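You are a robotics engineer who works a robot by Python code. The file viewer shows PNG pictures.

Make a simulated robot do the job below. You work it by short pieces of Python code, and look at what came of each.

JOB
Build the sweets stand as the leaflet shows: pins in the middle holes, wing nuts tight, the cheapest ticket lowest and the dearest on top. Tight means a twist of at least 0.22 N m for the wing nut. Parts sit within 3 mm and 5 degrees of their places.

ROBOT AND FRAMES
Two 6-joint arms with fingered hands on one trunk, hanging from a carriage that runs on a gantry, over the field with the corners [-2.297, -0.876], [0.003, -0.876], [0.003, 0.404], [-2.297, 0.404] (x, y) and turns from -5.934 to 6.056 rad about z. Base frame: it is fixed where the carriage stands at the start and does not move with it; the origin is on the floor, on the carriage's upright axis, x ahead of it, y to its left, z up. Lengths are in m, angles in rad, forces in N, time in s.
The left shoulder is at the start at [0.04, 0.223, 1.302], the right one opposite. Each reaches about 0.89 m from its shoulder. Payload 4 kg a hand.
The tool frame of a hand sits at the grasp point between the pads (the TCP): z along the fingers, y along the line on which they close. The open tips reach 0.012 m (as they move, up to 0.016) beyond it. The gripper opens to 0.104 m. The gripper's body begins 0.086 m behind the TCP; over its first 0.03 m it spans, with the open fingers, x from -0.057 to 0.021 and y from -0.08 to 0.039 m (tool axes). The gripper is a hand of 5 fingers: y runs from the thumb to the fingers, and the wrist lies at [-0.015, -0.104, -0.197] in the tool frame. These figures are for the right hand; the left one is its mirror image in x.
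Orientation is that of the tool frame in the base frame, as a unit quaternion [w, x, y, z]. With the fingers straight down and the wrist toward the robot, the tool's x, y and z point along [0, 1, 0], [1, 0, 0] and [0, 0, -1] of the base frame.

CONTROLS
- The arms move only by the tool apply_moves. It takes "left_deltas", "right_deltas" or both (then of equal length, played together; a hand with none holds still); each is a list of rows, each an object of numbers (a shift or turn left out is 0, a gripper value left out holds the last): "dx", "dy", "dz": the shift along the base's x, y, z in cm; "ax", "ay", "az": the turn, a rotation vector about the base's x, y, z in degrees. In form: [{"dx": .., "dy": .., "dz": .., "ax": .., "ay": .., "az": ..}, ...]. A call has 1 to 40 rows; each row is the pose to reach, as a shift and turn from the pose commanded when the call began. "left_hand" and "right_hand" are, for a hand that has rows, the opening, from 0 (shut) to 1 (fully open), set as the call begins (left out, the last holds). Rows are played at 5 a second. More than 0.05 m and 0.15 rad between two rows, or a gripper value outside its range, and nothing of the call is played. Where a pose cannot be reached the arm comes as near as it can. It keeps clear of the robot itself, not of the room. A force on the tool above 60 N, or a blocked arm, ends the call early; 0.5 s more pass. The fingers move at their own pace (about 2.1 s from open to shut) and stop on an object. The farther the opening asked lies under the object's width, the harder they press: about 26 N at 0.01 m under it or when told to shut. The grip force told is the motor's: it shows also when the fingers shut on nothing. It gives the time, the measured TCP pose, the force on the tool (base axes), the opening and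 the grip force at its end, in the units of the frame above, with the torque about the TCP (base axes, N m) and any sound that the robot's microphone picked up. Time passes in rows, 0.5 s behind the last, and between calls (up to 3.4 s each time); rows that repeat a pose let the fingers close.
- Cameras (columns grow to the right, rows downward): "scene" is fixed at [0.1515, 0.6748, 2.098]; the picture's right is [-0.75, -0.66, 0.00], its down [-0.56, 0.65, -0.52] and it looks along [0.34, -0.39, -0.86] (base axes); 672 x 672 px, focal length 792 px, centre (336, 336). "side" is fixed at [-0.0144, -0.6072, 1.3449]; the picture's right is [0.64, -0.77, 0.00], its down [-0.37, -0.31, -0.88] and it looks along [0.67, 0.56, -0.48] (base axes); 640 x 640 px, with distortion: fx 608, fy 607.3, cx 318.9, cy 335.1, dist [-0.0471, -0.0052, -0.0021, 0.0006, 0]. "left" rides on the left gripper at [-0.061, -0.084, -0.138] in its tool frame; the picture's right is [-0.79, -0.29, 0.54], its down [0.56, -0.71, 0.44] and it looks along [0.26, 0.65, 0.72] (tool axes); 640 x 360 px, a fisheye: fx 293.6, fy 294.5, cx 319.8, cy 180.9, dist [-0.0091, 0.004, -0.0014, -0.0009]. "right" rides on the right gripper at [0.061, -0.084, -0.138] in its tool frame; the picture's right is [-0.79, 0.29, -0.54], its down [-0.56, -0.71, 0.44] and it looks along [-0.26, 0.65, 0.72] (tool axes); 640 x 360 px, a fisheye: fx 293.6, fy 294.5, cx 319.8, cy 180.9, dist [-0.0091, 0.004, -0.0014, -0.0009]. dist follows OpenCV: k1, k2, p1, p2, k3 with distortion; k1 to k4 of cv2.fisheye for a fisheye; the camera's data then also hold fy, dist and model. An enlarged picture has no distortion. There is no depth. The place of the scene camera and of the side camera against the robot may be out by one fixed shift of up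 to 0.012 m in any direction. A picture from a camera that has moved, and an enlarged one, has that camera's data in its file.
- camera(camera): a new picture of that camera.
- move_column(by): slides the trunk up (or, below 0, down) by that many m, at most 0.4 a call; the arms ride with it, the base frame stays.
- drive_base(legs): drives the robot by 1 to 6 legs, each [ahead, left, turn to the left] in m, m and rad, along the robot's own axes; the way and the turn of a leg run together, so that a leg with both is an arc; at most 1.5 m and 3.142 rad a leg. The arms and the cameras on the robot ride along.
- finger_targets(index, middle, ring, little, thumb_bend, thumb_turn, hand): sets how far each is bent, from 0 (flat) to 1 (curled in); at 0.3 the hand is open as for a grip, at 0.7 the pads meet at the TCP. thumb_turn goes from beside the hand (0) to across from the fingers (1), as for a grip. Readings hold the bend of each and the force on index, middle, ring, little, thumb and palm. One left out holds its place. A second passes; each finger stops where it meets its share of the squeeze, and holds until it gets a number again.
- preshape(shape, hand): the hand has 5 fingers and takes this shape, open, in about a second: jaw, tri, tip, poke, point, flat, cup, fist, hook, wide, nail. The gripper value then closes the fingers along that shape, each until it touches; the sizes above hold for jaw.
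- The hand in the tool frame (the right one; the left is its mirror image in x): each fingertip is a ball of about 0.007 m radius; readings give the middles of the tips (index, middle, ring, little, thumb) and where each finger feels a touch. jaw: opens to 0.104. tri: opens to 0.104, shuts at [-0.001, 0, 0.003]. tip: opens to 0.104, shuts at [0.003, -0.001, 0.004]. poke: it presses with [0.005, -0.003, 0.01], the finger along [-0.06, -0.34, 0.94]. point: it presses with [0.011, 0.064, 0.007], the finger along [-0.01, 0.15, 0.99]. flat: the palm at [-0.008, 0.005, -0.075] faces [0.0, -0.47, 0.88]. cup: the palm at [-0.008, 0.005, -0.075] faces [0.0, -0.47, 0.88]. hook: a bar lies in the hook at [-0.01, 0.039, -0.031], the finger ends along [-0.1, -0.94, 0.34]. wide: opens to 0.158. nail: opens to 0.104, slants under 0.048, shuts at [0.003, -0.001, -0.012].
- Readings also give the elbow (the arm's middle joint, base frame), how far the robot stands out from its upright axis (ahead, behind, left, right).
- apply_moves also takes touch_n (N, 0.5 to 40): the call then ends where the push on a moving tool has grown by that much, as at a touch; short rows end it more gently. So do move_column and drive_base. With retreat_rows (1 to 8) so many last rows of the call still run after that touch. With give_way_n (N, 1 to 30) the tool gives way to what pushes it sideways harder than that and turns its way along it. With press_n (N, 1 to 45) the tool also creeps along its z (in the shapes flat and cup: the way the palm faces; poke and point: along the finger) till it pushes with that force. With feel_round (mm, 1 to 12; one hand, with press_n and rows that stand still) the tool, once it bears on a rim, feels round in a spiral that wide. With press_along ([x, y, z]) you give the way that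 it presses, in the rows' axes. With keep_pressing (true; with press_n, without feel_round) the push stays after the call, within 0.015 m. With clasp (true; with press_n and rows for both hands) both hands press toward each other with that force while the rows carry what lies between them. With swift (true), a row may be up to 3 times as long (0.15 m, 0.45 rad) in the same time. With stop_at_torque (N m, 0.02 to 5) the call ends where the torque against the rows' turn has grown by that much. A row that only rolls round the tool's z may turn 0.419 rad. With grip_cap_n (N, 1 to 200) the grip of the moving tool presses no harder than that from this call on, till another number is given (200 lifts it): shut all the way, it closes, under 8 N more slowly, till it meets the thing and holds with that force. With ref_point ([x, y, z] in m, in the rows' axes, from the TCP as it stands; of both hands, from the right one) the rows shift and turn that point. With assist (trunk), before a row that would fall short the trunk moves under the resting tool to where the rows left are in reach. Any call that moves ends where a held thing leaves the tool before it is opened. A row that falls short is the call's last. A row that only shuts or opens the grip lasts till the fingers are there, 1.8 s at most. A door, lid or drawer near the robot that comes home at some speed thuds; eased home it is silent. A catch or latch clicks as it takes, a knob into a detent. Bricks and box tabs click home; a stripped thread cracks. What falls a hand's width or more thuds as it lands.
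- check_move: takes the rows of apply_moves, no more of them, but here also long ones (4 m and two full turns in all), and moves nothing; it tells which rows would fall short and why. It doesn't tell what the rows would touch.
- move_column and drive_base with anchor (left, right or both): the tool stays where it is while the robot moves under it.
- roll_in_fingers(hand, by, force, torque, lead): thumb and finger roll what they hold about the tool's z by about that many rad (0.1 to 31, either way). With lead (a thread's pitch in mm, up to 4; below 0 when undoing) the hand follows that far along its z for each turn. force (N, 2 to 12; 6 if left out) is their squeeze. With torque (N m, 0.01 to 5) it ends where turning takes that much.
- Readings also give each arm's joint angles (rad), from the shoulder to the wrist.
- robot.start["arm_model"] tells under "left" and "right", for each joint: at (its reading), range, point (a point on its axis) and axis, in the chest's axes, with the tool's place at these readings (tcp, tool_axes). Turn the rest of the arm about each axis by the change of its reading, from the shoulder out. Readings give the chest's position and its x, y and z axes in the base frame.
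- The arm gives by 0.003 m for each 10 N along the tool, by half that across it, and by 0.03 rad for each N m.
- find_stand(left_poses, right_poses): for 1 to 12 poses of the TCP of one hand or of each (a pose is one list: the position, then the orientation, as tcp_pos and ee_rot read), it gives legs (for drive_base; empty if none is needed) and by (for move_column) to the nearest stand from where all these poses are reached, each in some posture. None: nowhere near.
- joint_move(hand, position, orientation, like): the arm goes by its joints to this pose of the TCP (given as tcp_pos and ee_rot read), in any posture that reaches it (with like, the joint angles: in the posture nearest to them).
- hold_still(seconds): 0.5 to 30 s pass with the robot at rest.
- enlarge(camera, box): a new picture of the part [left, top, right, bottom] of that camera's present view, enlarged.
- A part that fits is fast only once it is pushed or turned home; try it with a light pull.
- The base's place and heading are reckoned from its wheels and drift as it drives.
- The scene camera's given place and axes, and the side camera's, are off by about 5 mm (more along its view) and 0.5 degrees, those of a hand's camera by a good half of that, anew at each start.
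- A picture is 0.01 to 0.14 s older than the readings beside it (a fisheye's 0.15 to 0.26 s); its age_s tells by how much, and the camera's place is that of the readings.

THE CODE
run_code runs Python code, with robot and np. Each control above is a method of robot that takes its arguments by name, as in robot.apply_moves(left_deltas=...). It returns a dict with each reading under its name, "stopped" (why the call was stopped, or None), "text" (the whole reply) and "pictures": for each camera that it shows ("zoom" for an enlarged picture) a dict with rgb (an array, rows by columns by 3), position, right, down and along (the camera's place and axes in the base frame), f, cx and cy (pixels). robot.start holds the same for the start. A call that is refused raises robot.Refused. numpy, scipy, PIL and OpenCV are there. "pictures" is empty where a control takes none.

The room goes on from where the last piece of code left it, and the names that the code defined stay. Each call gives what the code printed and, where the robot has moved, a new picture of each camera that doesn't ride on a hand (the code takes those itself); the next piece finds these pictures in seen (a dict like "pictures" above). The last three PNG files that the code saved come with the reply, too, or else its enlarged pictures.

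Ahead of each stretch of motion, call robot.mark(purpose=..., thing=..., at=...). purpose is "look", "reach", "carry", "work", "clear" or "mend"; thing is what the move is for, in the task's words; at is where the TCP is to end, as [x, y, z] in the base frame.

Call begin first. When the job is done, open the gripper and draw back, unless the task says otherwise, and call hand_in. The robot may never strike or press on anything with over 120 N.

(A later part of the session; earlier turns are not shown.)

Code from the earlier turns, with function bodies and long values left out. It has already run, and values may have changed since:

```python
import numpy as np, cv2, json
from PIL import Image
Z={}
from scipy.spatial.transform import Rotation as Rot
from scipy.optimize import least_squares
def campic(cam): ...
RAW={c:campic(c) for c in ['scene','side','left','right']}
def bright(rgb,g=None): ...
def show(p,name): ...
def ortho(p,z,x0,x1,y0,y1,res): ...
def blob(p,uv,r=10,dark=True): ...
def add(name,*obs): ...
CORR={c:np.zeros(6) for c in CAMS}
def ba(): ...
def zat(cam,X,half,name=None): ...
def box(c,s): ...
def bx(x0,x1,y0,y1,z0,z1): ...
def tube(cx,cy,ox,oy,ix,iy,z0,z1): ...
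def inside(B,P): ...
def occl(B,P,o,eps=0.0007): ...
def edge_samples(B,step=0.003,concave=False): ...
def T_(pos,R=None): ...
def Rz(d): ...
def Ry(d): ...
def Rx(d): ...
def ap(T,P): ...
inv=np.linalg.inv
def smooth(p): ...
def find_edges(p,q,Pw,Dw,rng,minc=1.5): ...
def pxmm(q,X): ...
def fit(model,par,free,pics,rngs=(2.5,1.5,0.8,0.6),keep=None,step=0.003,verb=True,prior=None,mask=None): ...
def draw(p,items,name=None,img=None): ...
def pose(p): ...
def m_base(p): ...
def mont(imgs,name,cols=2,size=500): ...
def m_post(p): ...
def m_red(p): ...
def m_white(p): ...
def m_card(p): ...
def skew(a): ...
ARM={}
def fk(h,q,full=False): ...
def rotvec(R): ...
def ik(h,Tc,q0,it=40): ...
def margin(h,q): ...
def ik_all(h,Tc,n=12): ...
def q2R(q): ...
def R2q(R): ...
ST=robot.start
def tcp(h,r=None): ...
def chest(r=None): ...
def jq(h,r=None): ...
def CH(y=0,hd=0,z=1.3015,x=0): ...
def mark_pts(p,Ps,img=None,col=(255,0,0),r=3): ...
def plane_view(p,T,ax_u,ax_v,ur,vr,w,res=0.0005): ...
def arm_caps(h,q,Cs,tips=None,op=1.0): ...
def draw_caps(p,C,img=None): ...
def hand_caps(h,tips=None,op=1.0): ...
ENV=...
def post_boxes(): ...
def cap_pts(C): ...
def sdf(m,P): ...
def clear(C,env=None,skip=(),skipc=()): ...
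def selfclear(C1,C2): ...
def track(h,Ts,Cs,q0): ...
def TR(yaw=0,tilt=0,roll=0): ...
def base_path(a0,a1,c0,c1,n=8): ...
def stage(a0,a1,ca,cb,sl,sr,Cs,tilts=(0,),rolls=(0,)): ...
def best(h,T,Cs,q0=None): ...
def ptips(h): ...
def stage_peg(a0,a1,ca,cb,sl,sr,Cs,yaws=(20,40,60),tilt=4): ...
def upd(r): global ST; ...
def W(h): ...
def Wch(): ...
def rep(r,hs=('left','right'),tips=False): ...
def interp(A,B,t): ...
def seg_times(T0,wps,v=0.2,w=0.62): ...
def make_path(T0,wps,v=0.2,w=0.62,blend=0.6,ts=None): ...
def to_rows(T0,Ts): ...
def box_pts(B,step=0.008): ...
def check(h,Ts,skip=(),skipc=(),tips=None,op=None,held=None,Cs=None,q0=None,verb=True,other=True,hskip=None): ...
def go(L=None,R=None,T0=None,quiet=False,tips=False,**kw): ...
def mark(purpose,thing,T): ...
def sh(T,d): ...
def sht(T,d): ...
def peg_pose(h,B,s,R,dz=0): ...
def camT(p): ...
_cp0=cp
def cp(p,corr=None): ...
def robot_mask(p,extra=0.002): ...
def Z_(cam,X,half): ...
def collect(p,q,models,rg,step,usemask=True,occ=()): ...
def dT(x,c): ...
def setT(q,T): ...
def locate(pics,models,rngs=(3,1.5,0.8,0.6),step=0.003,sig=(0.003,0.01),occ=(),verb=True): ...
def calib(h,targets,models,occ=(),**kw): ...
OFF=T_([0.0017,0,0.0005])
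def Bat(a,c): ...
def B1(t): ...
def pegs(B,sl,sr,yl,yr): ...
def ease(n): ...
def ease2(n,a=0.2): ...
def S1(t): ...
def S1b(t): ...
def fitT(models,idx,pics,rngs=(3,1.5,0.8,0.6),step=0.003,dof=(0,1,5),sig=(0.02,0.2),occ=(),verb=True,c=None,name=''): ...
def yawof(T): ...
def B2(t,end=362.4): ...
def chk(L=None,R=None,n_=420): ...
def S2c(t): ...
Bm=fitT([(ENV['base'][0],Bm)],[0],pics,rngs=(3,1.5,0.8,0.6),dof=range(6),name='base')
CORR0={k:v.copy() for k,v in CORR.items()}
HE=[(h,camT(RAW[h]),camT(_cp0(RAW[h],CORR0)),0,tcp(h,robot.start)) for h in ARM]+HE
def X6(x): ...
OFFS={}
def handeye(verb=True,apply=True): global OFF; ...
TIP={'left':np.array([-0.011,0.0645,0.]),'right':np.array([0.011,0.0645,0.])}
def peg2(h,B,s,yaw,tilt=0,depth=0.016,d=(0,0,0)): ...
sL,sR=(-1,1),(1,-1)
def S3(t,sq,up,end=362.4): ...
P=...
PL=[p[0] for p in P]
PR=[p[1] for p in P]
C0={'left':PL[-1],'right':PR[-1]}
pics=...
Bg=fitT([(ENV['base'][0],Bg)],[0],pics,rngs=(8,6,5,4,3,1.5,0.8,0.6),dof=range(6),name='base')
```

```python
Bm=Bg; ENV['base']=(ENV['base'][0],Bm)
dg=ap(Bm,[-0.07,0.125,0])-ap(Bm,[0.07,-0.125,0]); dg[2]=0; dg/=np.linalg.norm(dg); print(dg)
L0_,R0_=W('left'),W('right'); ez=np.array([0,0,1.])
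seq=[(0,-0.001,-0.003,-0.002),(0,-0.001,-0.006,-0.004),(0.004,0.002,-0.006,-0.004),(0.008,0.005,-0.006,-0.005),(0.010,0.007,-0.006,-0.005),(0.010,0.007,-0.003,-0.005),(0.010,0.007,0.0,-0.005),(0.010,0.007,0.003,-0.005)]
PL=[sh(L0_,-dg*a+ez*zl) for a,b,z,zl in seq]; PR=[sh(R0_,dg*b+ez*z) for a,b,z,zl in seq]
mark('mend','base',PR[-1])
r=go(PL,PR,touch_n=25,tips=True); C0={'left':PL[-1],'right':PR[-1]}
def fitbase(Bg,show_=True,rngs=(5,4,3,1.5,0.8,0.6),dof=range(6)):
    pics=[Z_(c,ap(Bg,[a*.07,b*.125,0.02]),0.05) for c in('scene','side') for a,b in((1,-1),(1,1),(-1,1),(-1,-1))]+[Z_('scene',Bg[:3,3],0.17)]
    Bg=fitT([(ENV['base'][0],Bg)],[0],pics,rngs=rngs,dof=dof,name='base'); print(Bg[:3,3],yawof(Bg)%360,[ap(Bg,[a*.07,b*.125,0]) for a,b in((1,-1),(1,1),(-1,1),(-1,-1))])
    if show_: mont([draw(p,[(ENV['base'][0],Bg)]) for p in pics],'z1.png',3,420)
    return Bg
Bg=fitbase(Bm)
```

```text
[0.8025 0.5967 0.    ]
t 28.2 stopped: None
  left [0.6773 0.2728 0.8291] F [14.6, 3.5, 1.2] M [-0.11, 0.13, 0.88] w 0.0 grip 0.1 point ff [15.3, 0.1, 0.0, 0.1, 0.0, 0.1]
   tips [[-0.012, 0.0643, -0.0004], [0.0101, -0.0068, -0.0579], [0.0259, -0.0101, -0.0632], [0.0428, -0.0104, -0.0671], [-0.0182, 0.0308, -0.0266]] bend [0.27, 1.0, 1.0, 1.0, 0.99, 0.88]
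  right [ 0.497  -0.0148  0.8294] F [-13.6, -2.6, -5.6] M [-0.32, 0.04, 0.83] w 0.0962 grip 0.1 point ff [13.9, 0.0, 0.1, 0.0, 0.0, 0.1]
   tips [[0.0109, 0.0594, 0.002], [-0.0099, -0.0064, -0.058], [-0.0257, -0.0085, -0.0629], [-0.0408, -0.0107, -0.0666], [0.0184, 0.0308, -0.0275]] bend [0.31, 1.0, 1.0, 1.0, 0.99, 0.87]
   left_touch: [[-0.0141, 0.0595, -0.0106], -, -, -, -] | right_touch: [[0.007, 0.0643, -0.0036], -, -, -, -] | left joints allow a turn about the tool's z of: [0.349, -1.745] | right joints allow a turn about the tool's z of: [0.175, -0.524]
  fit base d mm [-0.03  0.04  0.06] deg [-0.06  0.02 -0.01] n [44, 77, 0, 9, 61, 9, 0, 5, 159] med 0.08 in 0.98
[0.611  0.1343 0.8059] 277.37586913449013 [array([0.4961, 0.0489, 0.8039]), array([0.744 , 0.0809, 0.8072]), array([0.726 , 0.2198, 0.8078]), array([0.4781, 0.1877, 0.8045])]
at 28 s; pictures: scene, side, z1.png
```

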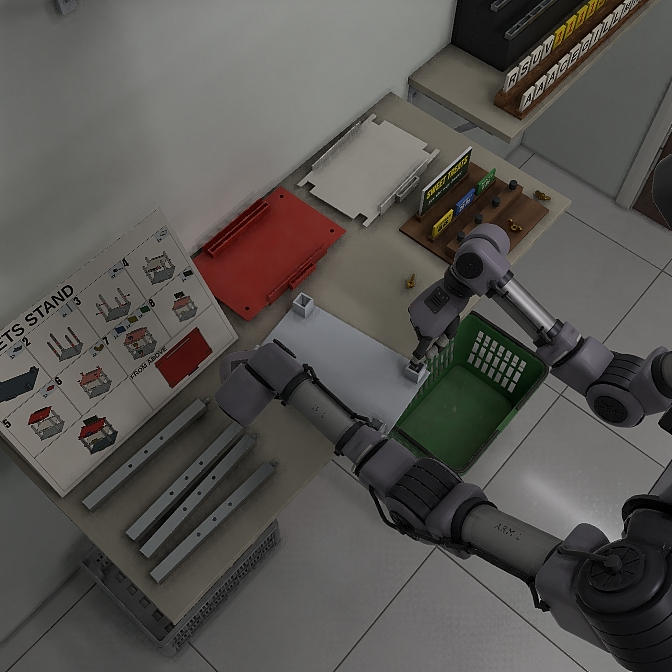

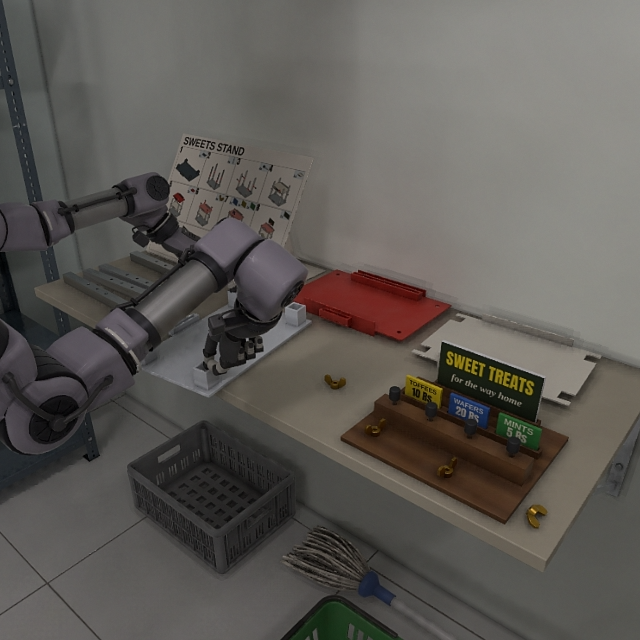

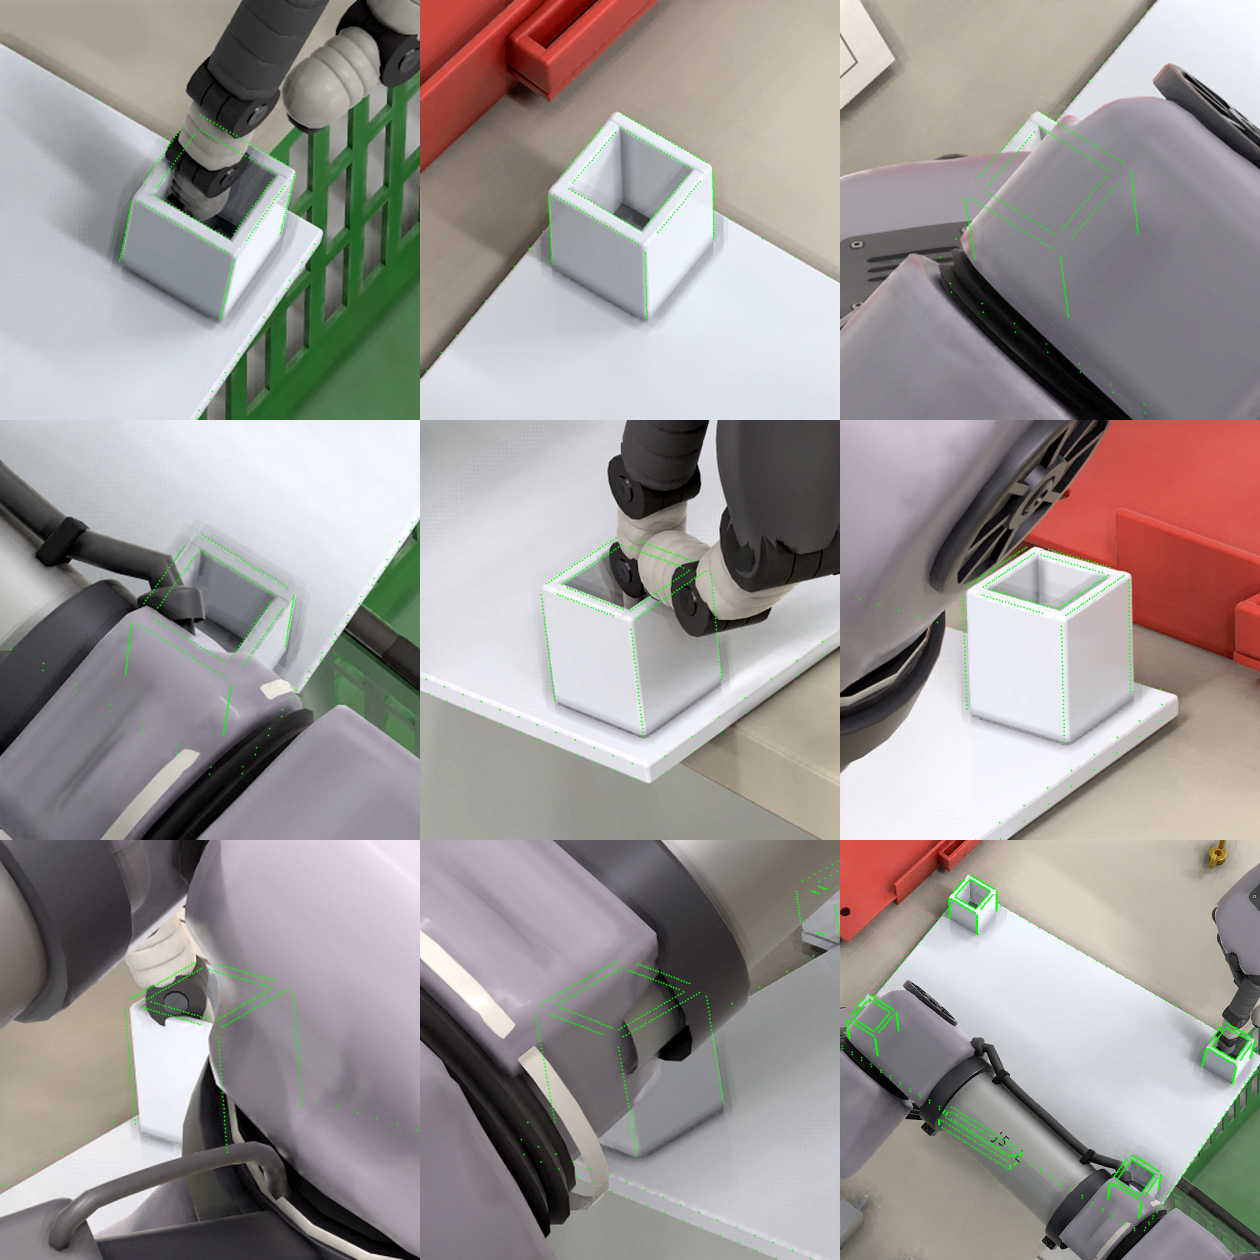

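```python
PL=[sh(C0['left'],-dg*a) for a in(0.0005,0.001,0.001)]; PR=[sh(C0['right'],dg*b+ez*z) for b,z in((0.001,0.003),(0.0015,0.006),(0.0015,0.008))]
r=go(PL,PR,T0=C0,tips=True); C0={'left':PL[-1],'right':PR[-1]}
Bg=fitbase(Bg,False)
```

```text
t 29.2 stopped: None
  left [0.6786 0.271  0.8289] F [17.2, 5.2, 0.0] M [-0.06, 0.19, 0.99] w 0.0 grip 0.1 point ff [17.7, 0.1, 0.1, 0.0, 0.1, 0.0]
   tips [[-0.0107, 0.0624, -0.0005], [0.0101, -0.0068, -0.0579], [0.0259, -0.0101, -0.0632], [0.0428, -0.0104, -0.0671], [-0.0182, 0.0308, -0.0266]] bend [0.28, 1.0, 1.0, 1.0, 0.99, 0.88]
  right [ 0.4962 -0.0144  0.8383] F [-15.7, -4.1, -6.1] M [-0.43, 0.06, 1.12] w 0.0962 grip 0.0 point ff [17.1, 0.1, 0.0, 0.0, 0.0, 0.0]
   tips [[0.011, 0.0613, -0.0001], [-0.0099, -0.0064, -0.058], [-0.0257, -0.0085, -0.0629], [-0.0408, -0.0107, -0.0666], [0.0184, 0.0308, -0.0275]] bend [0.3, 1.0, 1.0, 1.0, 0.99, 0.87]
   left_touch: [[-0.0144, 0.0597, -0.0105], -, -, -, -] | right_touch: [[0.0083, 0.0679, -0.0025], -, -, -, -] | left joints allow a turn about the tool's z of: [0.349, -1.745] | right joints allow a turn about the tool's z of: [0.175, -0.524]
  fit base d mm [ 0.27 -0.18 -0.42] deg [-0.08  0.12 -0.07] n [50, 79, 0, 6, 65, 32, 2, 7, 145] med 0.11 in 0.90
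[0.6113 0.1341 0.8054] 277.30224075868495 [array([0.4962, 0.0488, 0.8038]), array([0.7442, 0.0806, 0.8066]), array([0.7264, 0.2195, 0.807 ]), array([0.4784, 0.1877, 0.8042])]
at 29 s; pictures: scene, side, 225_zoom.png, 227_zoom.png, 229_zoom.png
```

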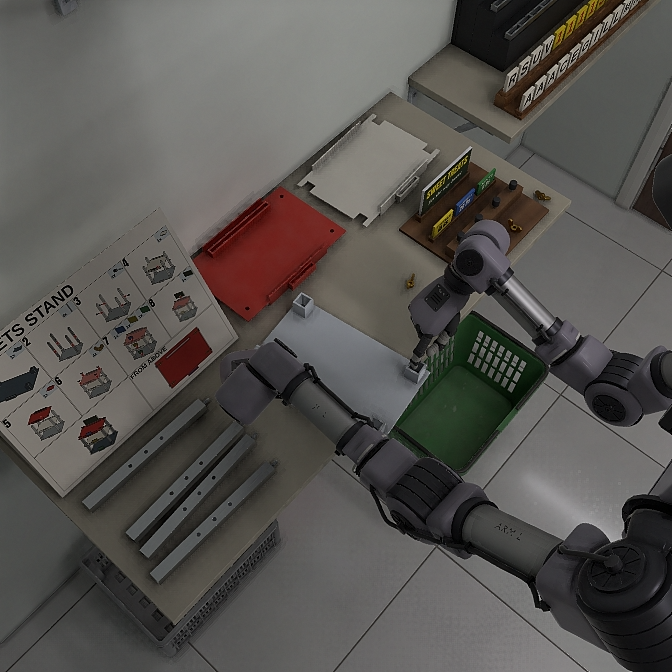

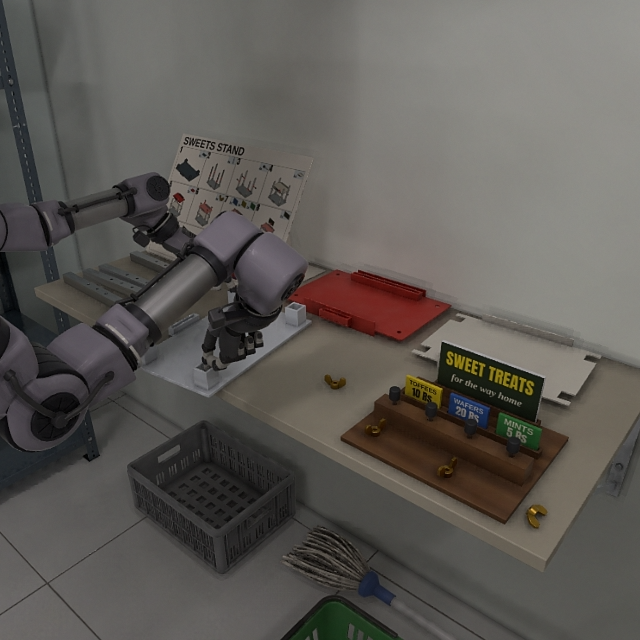

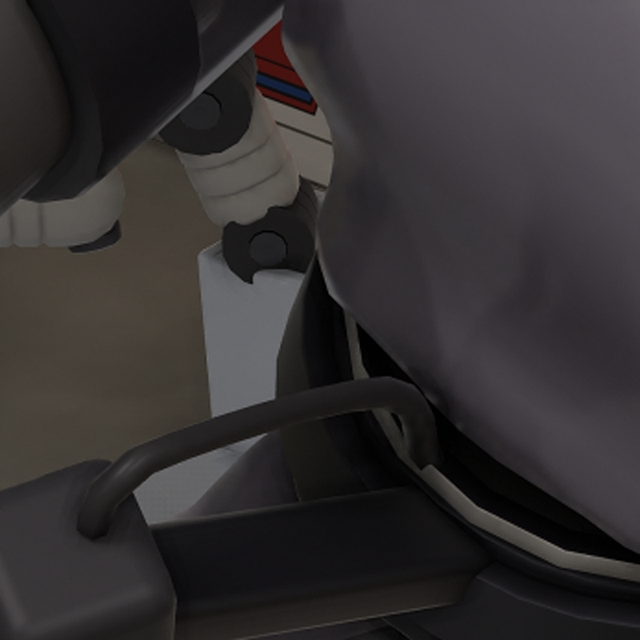

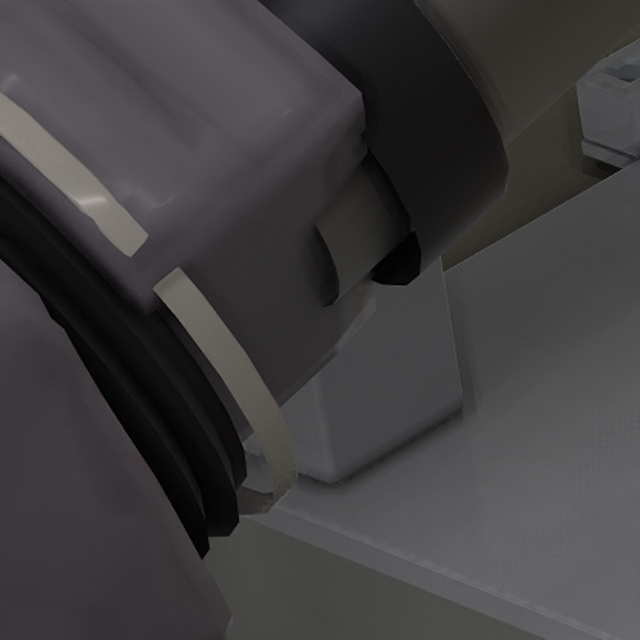

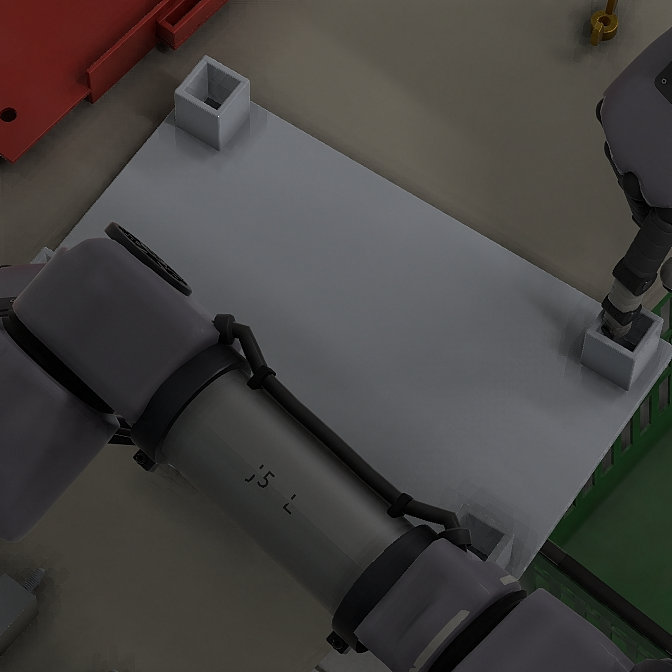

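```python
Bm=Bg; ENV['base']=(ENV['base'][0],Bm)
nl=peg2('left',Bm,sL,-42.6,0,0.016); nr=peg2('right',Bm,sR,74,-2,0.001)
PL=make_path(C0['left'],[(nl,0.025)],blend=0.2); PR=make_path(C0['right'],[(nr,0.025),(peg2('right',Bm,sR,78,2,-0.025),0.08)],blend=0.3)
def wallT(B,yaw,tilt=8,dz=0): return T_(ap(B,[0.07+0.0125,-0.125,0.035-0.0085+dz]),TR(yaw,tilt))@T_([-0.003,0.001,-0.003])
print(wallT(Bm,86)[:3,3])
chk(PL,PR+make_path(PR[-1],[wallT(Bm,86,8,0.03),wallT(Bm,86),wallT(dT(np.array([0,0,0,0,0,np.radians(11)]),Bm[:3,3])@Bm,95)]))
mark('mend','base',PR[-1])
r=go(PL,PR,T0=C0,tips=True)
r=upd(robot.preshape(shape='tip',hand='right')); rep(r,['right'],True)
```

```text
[0.5006 0.0367 0.8334]
  check_move: every row is in reach
t 30.9 stopped: None
  left [0.6858 0.2714 0.8249] F [0.0, -2.0, 1.2] M [-0.03, -0.05, -0.09] w 0.096 grip 0.0 point ff [3.5, 0.1, 0.0, 0.0, 0.1, 0.0]
   tips [[-0.0107, 0.0611, 0.0006], [0.0101, -0.0068, -0.0579], [0.0259, -0.0101, -0.0632], [0.0428, -0.0104, -0.0671], [-0.0182, 0.0308, -0.0266]] bend [0.31, 1.0, 1.0, 1.0, 0.99, 0.88]
  right [ 0.4955 -0.017   0.8637] F [0.9, -0.4, -0.3] M [-0.04, -0.02, 0.02] w 0.0 grip 0.2 point ff [0.0, 0.0, 0.0, 0.0, 0.1, 0.0]
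   tips [[0.0114, 0.0641, 0.0001], [-0.0099, -0.0064, -0.058], [-0.0257, -0.0085, -0.0629], [-0.0408, -0.0107, -0.0666], [0.0184, 0.0308, -0.0275]] bend [0.28, 1.0, 1.0, 1.0, 0.99, 0.87]
   left_touch: [[-0.0091, 0.054, -0.0152], -, -, -, -] | left joints allow a turn about the tool's z of: [0.175, -1.745] | right joints allow a turn about the tool's z of: [0.524, -0.349]
t 31.8 stopped: None
  right [ 0.4931 -0.0174  0.8625] F [-0.2, 1.6, 1.1] M [-0.01, -0.04, 0.02] w 0.0959 grip 0.0 tip ff [0.1, 0.0, 0.1, 0.0, 0.0, 0.0]
   tips [[0.0108, 0.0572, 0.0035], [-0.0103, -0.004, -0.0478], [-0.0262, -0.0074, -0.0555], [-0.0424, -0.0098, -0.0637], [0.0012, -0.0555, 0.0033]] bend [0.32, 0.94, 0.95, 0.97, 0.32, 0.97]
   left_touch: [[-0.008, 0.0558, -0.0164], -, -, -, -]
at 32 s; pictures: scene, side
```

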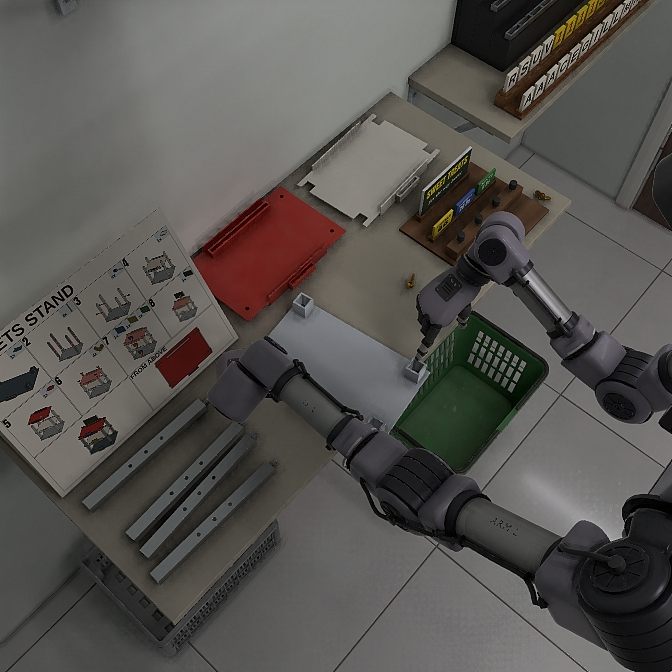

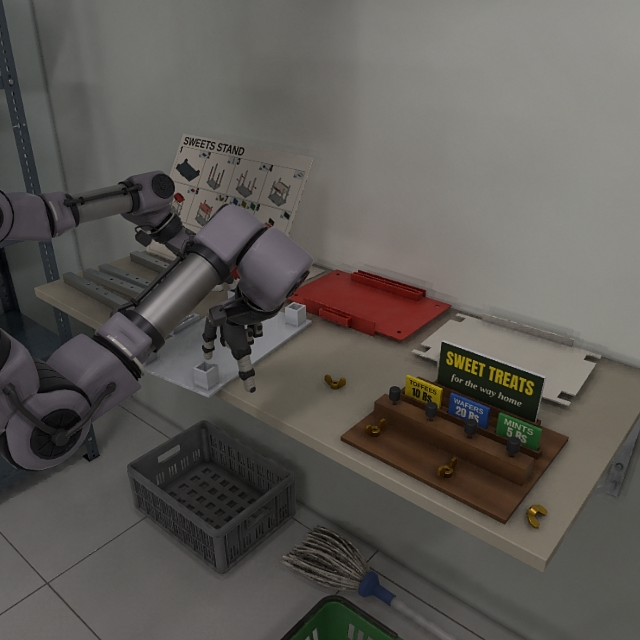

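```python
g=wallT(Bm,86,8,0.024)
PR=make_path(W('right'),[(g,0.04)],blend=0.4)
mark('mend','base',wallT(Bm,86))
r=go(None,PR,right_hand=0.11,tips=True)
tp=ap(W('right'),np.array(ST['right_fingertips'])[[0,4]]); print('tips in base frame rel. socket',ap(inv(Bm),tp)-[0.07,-0.125,0.035])
X=ap(Bm,[0.075,-0.125,0.04]); ims=[]
for c in('scene','side','right'):
    z=Z_(c,X,0.04); ims.append(mark_pts(z,tp,draw(z,[ENV['base']])))
mont(ims,'z1.png',3,560)
```

```text
t 34.1 stopped: None
  right [0.502  0.0381 0.8573] F [-0.4, 0.1, -0.1] M [-0.04, -0.02, -0.01] w 0.0137 grip 0.0 tip ff [0.0, 0.0, 0.1, 0.0, 0.1, 0.0]
   tips [[0.0068, 0.0119, 0.0034], [-0.01, -0.0037, -0.0474], [-0.0257, -0.0073, -0.0546], [-0.0423, -0.0095, -0.0614], [0.0009, -0.0149, 0.0029]] bend [0.66, 0.93, 0.95, 0.96, 0.65, 1.0]
   left_touch: [[-0.0077, 0.0559, -0.0162], -, -, -, -] | right joints allow a turn about the tool's z of: [0.349, -0.524]
tips in base frame rel. socket [[-0.0021  0.0007  0.0168]
 [ 0.0252  0.0012  0.0136]]
at 34 s; pictures: scene, side, z1.png
```

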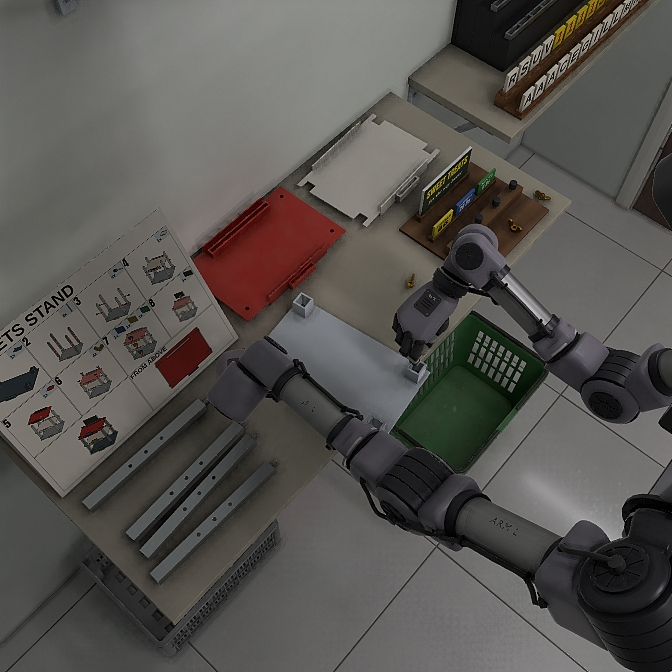

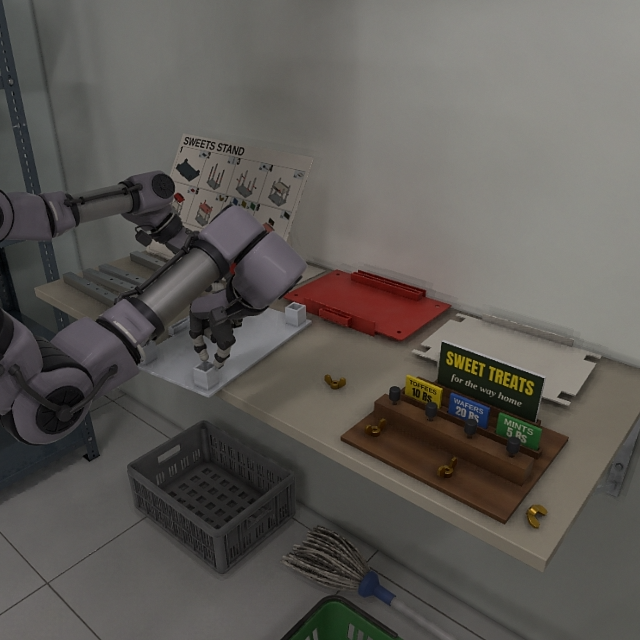

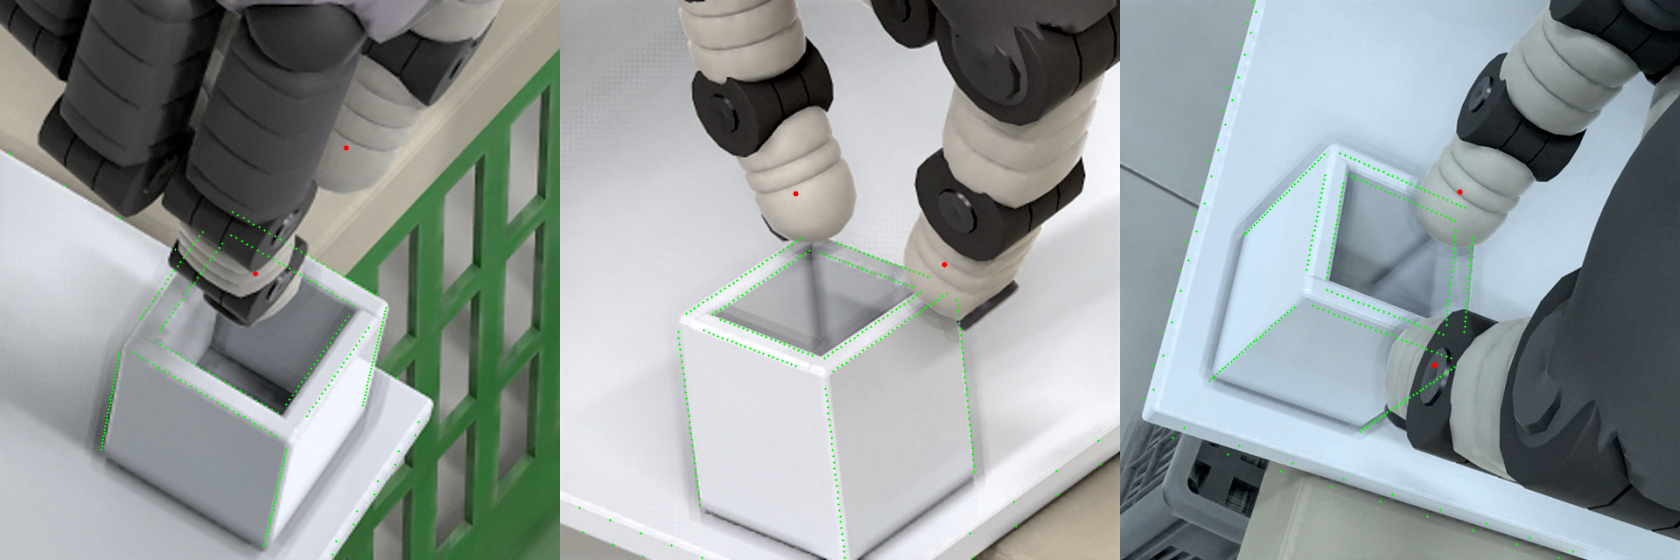

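```python
ex=Bm[:3,0].copy(); ex[2]=0
g1=sh(wallT(Bm,86,14,0.0),ex*0.0025); PR=make_path(W('right'),[(sh(g1,[0,0,0.012]),0.025),(g1,0.025)],blend=0.2)
r=go(None,PR,touch_n=6,tips=True)
if r['stopped'] is None:
    g2=sh(g1,-ex*0.002)
    r=go(None,[interp(g1,g2,.5),g2,g2,g2],T0={'right':g1},right_hand=0.0,tips=True)
    g3=sh(g2,[0,0,0.011])
    r=go(None,[interp(g2,g3,t) for t in (.3,.7,1)],T0={'right':g2},tips=True); C0={'left':PL[-1],'right':g3}
    Bg=fitbase(Bm,True)
```

```text
t 35.6 stopped: None
  right [0.5015 0.0322 0.833 ] F [-0.1, -0.2, 0.5] M [0.0, 0.01, 0.03] w 0.0126 grip 0.1 tip ff [0.1, 0.0, 0.0, 0.0, 0.0, 0.1]
   tips [[0.0068, 0.0119, 0.0034], [-0.01, -0.0037, -0.0474], [-0.0257, -0.0073, -0.0546], [-0.0423, -0.0095, -0.0614], [0.0, -0.0141, 0.0028]] bend [0.66, 0.93, 0.95, 0.96, 0.65, 1.0]
   left_touch: [[-0.0085, 0.0564, -0.0163], -, -, -, -] | right joints allow a turn about the tool's z of: [0.698, -0.698]
t 36.9 stopped: None
  right [0.4983 0.0366 0.8328] F [-2.0, 0.7, 0.7] M [0.01, 0.02, -0.14] w 0.0001 grip 26.0 tip ff [23.5, 0.0, 0.1, 0.1, 22.3, 0.0]
   tips [[0.0068, 0.0046, 0.0041], [-0.0097, -0.0031, -0.0505], [-0.0261, -0.0063, -0.0585], [-0.0415, -0.0102, -0.0645], [-0.0011, -0.0061, 0.0016]] bend [0.7, 0.95, 0.97, 0.98, 0.7, 1.0]
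   left_touch: [[-0.0076, 0.0548, -0.0161], -, -, -, -] | right_touch: [[0.005, 0.0009, 0.0023], -, -, -, [0.0, -0.002, 0.0034]] | right joints allow a turn about the tool's z of: [0.698, -0.698]
t 37.9 stopped: None
  right [0.4995 0.0356 0.8393] F [1.0, 0.6, -13.1] M [0.0, 0.0, -0.09] w 0.0001 grip 26.4 tip ff [22.8, 0.0, 0.0, 0.0, 22.0, 0.0]
   tips [[0.0068, 0.0046, 0.0041], [-0.0104, -0.0026, -0.0589], [-0.0275, -0.0045, -0.0658], [-0.0418, -0.0078, -0.0693], [-0.0011, -0.0061, 0.0016]] bend [0.7, 1.0, 1.0, 1.0, 0.7, 1.0]
   left_touch: [[-0.0084, 0.0547, -0.016], -, -, -, -] | right_touch: [[0.005, 0.0009, 0.0036], -, -, -, [-0.0003, -0.0019, 0.003]] | right joints allow a turn about the tool's z of: [0.698, -0.524]
  fit base d mm [-0.34  0.17  3.1 ] deg [-1.6  -0.32  0.5 ] n [46, 79, 0, 4, 50, 0, 0, 0, 161] med 0.09 in 0.95
[0.611  0.1343 0.8085] 277.80134501999606 [array([0.4966, 0.048 , 0.8087]), array([0.7443, 0.082 , 0.8119]), array([0.7253, 0.2206, 0.8084]), array([0.4776, 0.1866, 0.8051])]
at 38 s; pictures: scene, side, z1.png
```

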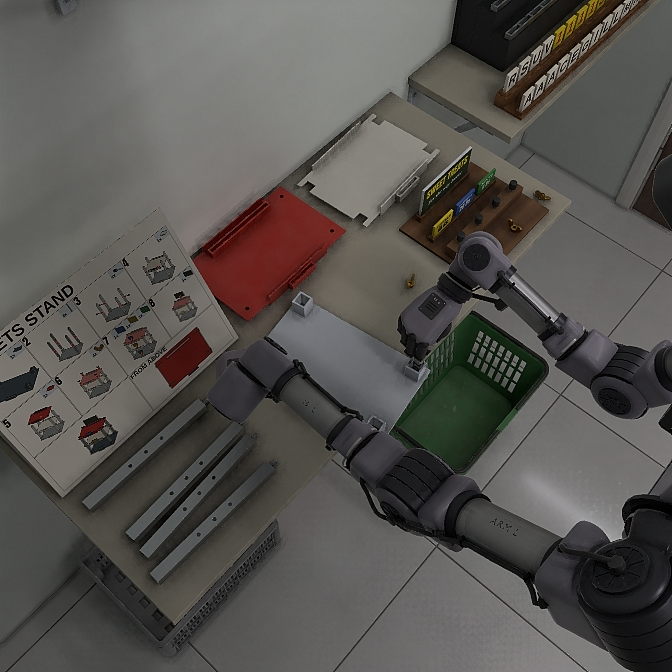

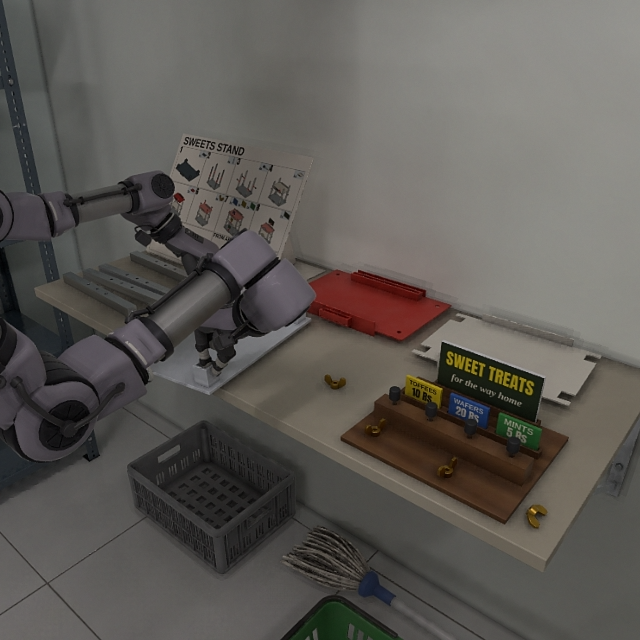

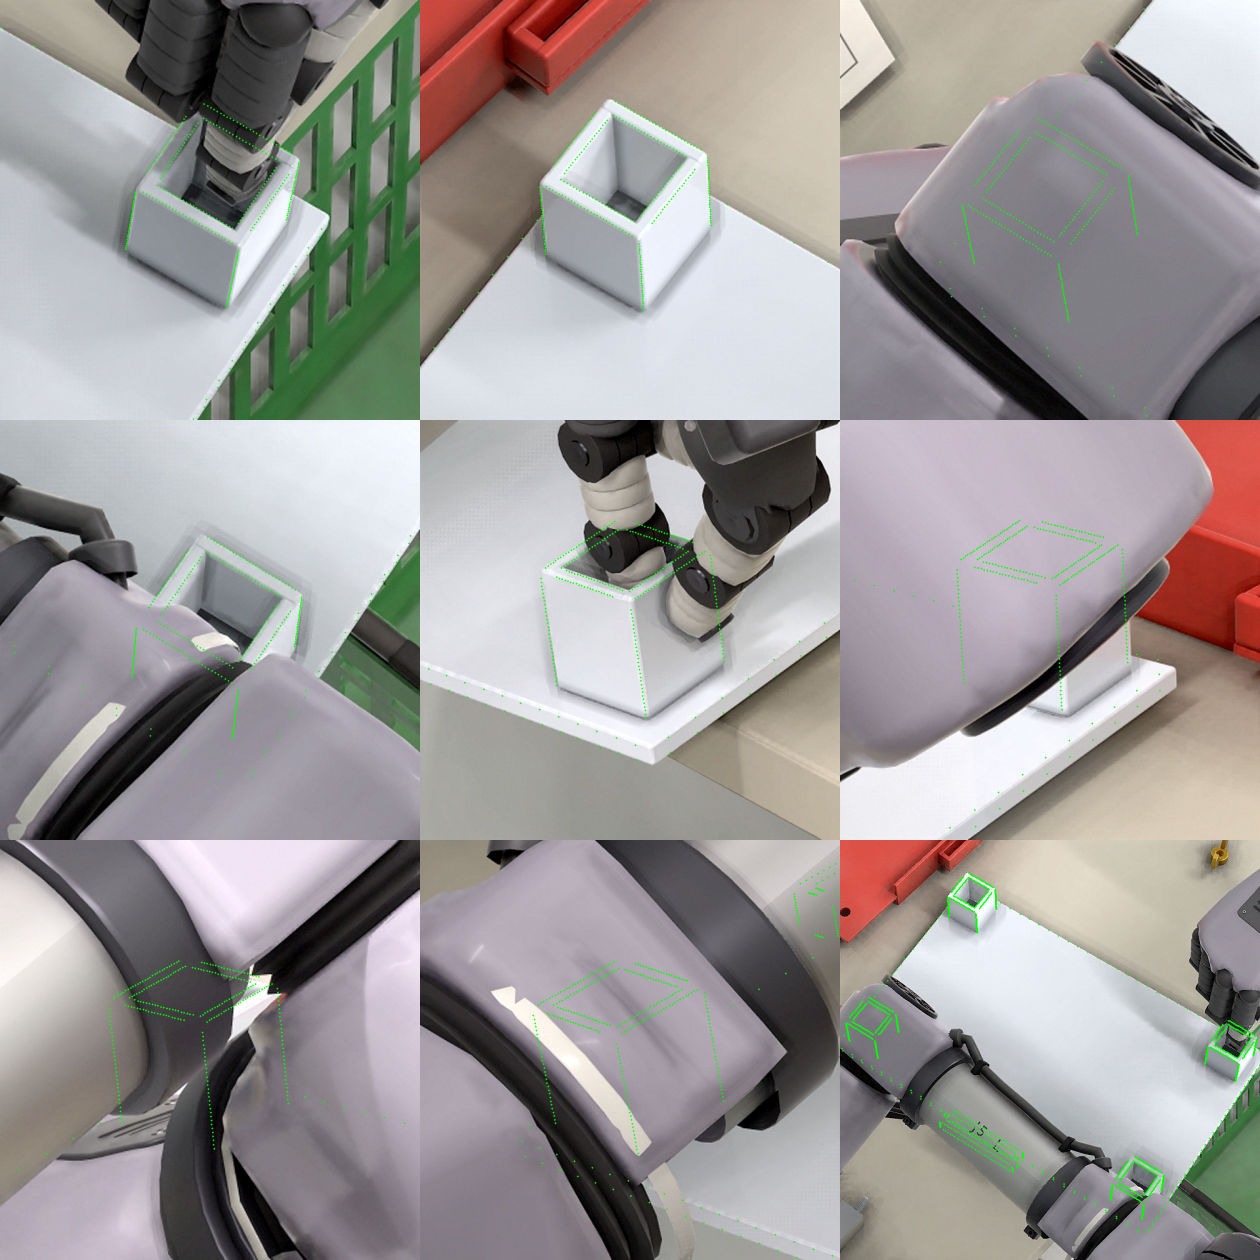

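```python
Bs=Bat(yawof(Bg)%360,Bg[:3,3]); a3=yawof(Bs)%360; c3=Bs[:3,3][:2].copy()
def B4(t): return Bat(a3+15*t,c3+np.array([0.009,0])*t)
pw_=ap(inv(Bs),C0['right'][:3,3])
def S4(t,dz=0):
    B=B4(t); return peg2('left',B,sL,-42.6-2*t,0,0.016),T_(ap(B,pw_)+[0,0,dz],Rz(9*t)@C0['right'][:3,:3])
P=[S4(t) for t in ease(8)]+[S4(1,-0.005),S4(1,-0.0085)]
PL=[p[0] for p in P]; PR=[p[1] for p in P]
if chk(PL,PR):
    mark('work','base',PR[-1])
    r=go(PL,PR,T0=C0,touch_n=28,tips=True); C0={'left':PL[-1],'right':PR[-1]}
    Bg=fitbase(B4(0.93),True,rngs=(8,6,5,4,3,1.5,0.8,0.6))
```

```text
check_move: every row is in reach
t 40.9 stopped: None
  left [0.6713 0.2959 0.8264] F [4.0, -8.8, 5.3] M [-0.1, -0.13, -0.16] w 0.0959 grip 0.1 point ff [12.2, 0.1, 0.0, 0.0, 0.0, 0.0]
   tips [[-0.0111, 0.0636, 0.0002], [0.0101, -0.0068, -0.0579], [0.0259, -0.0101, -0.0632], [0.0428, -0.0104, -0.0671], [-0.0182, 0.0308, -0.0266]] bend [0.29, 1.0, 1.0, 1.0, 0.99, 0.88]
  right [0.5386 0.0079 0.8364] F [1.6, 0.8, -10.0] M [0.02, -0.08, -0.1] w 0.0001 grip 25.5 tip ff [23.7, 0.0, 0.1, 0.1, 23.3, 0.0]
   tips [[0.0059, 0.004, 0.0034], [-0.0101, -0.0021, -0.0594], [-0.0269, -0.0038, -0.0655], [-0.0434, -0.0065, -0.0696], [-0.0013, -0.0071, 0.002]] bend [0.7, 1.0, 1.0, 1.0, 0.7, 1.0]
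   left_touch: [[-0.0115, 0.0581, -0.0124], -, -, -, -] | right_touch: [[0.0046, 0.0012, 0.0031], -, -, -, [0.0007, -0.0019, 0.0033]] | left joints allow a turn about the tool's z of: [0.349, -1.92] | right joints allow a turn about the tool's z of: [1.047, -0.873]
  fit base d mm [ 4.09 -3.99  0.64] deg [-0.37 -1.07 -0.27] n [62, 89, 0, 96, 64, 0, 0, 0, 268] med 0.09 in 0.94
[0.6234 0.1303 0.8071] 291.4769408467896 [array([0.5328, 0.0194, 0.8062]), array([0.7654, 0.111 , 0.8099]), array([0.7141, 0.2412, 0.8081]), array([0.4815, 0.1497, 0.8044])]
at 41 s; pictures: scene, side, z1.png
```

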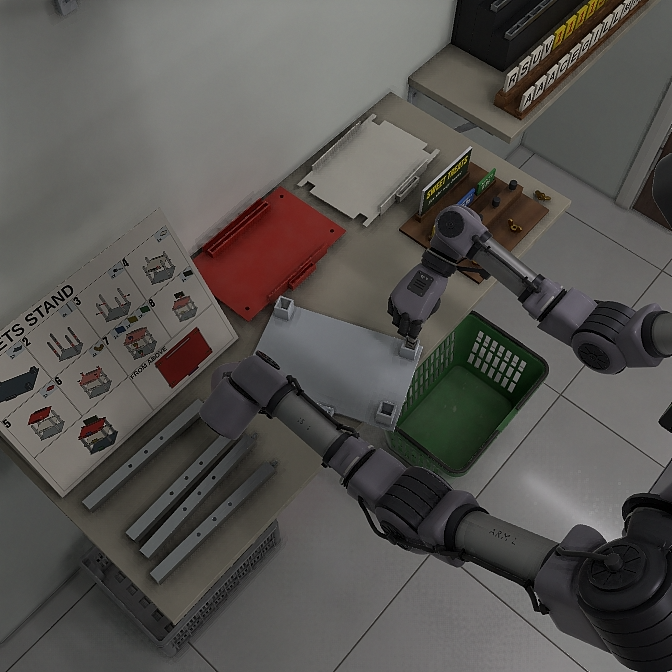

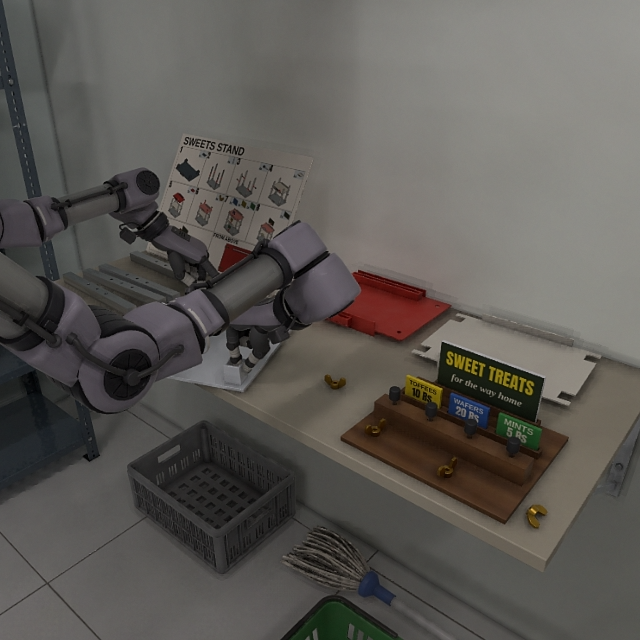

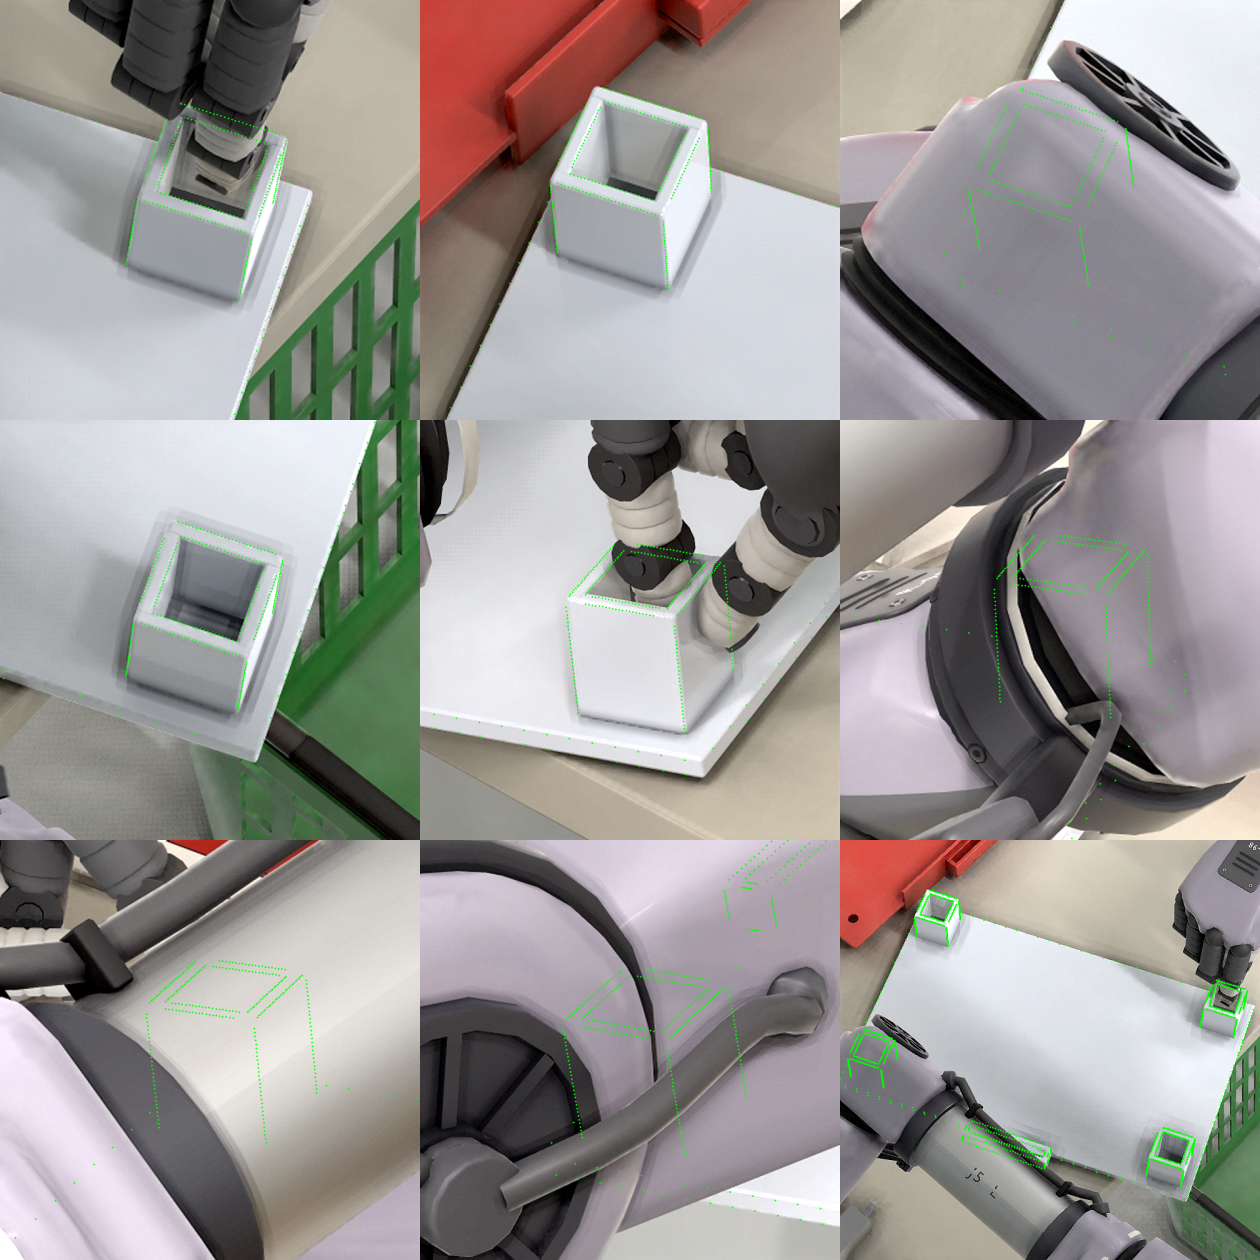

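```python
Bm=Bat(yawof(Bg)%360,Bg[:3,3])
TIP['right']=np.array([0.0075,0.0175,0.0035])
nr=peg2('right',Bm,sR,93,12,0.010); nl=peg2('left',Bm,sL,-44.6,0,0.016)
cr=C0['right']; print(cr[:3,3],nr[:3,3],C0['left'][:3,3],nl[:3,3])
d1=sh(cr,[0,0,-0.003])
r=go([interp(C0['left'],nl,.5),nl],[sh(cr,[0,0,-0.002]),d1],T0=C0,quiet=True); print(r['right_force'])
r=go(None,[interp(d1,nr,t) for t in(.1,.5,.9,1)],T0={'right':d1},right_hand=0.21,tips=True); C0={'left':nl,'right':nr}
Bg=fitbase(Bm,False); print(ap(inv(Bg),ap(W('right'),np.array(ST['right_fingertips'])[[0,4]]))-[0.07,-0.125,0.035]); Image.fromarray(bright(Z_('side',nr[:3,3],0.05)['rgb'])).save('z1.png')
```

```text
[0.5388 0.0106 0.836 ] [0.5412 0.002  0.8313] [0.6699 0.3004 0.8255] [0.6759 0.2943 0.8255]
[0.6, -2.2, 0.0]
t 43.9 stopped: None
  right [0.5406 0.0008 0.8303] F [0.6, -0.2, -0.1] M [-0.01, -0.01, 0.0] w 0.0271 grip 0.2 tip ff [0.2, 0.0, 0.0, 0.1, 0.0, 0.1]
   tips [[0.0076, 0.0191, 0.0022], [-0.0104, -0.003, -0.0503], [-0.0264, -0.0072, -0.0583], [-0.0426, -0.0099, -0.0643], [-0.0001, -0.019, 0.0022]] bend [0.62, 0.95, 0.97, 0.97, 0.62, 1.0]
   left_touch: [[-0.0092, 0.053, -0.0164], -, -, -, -] | right joints allow a turn about the tool's z of: [1.047, -0.873]
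  fit base d mm [-1.91  2.37  0.36] deg [ 0.22 -0.3   0.62] n [42, 87, 0, 109, 66, 0, 0, 0, 251] med 0.08 in 0.96
[0.6215 0.1327 0.8069] 292.09377462946503 [array([0.532 , 0.0208, 0.806 ]), array([0.7637, 0.1148, 0.8075]), array([0.711 , 0.2446, 0.8078]), array([0.4794, 0.1505, 0.8062])]
[[ 0.0012 -0.0005 -0.0088]
 [ 0.0389 -0.0053 -0.0168]]
at 44 s; pictures: scene, side, z1.png
```

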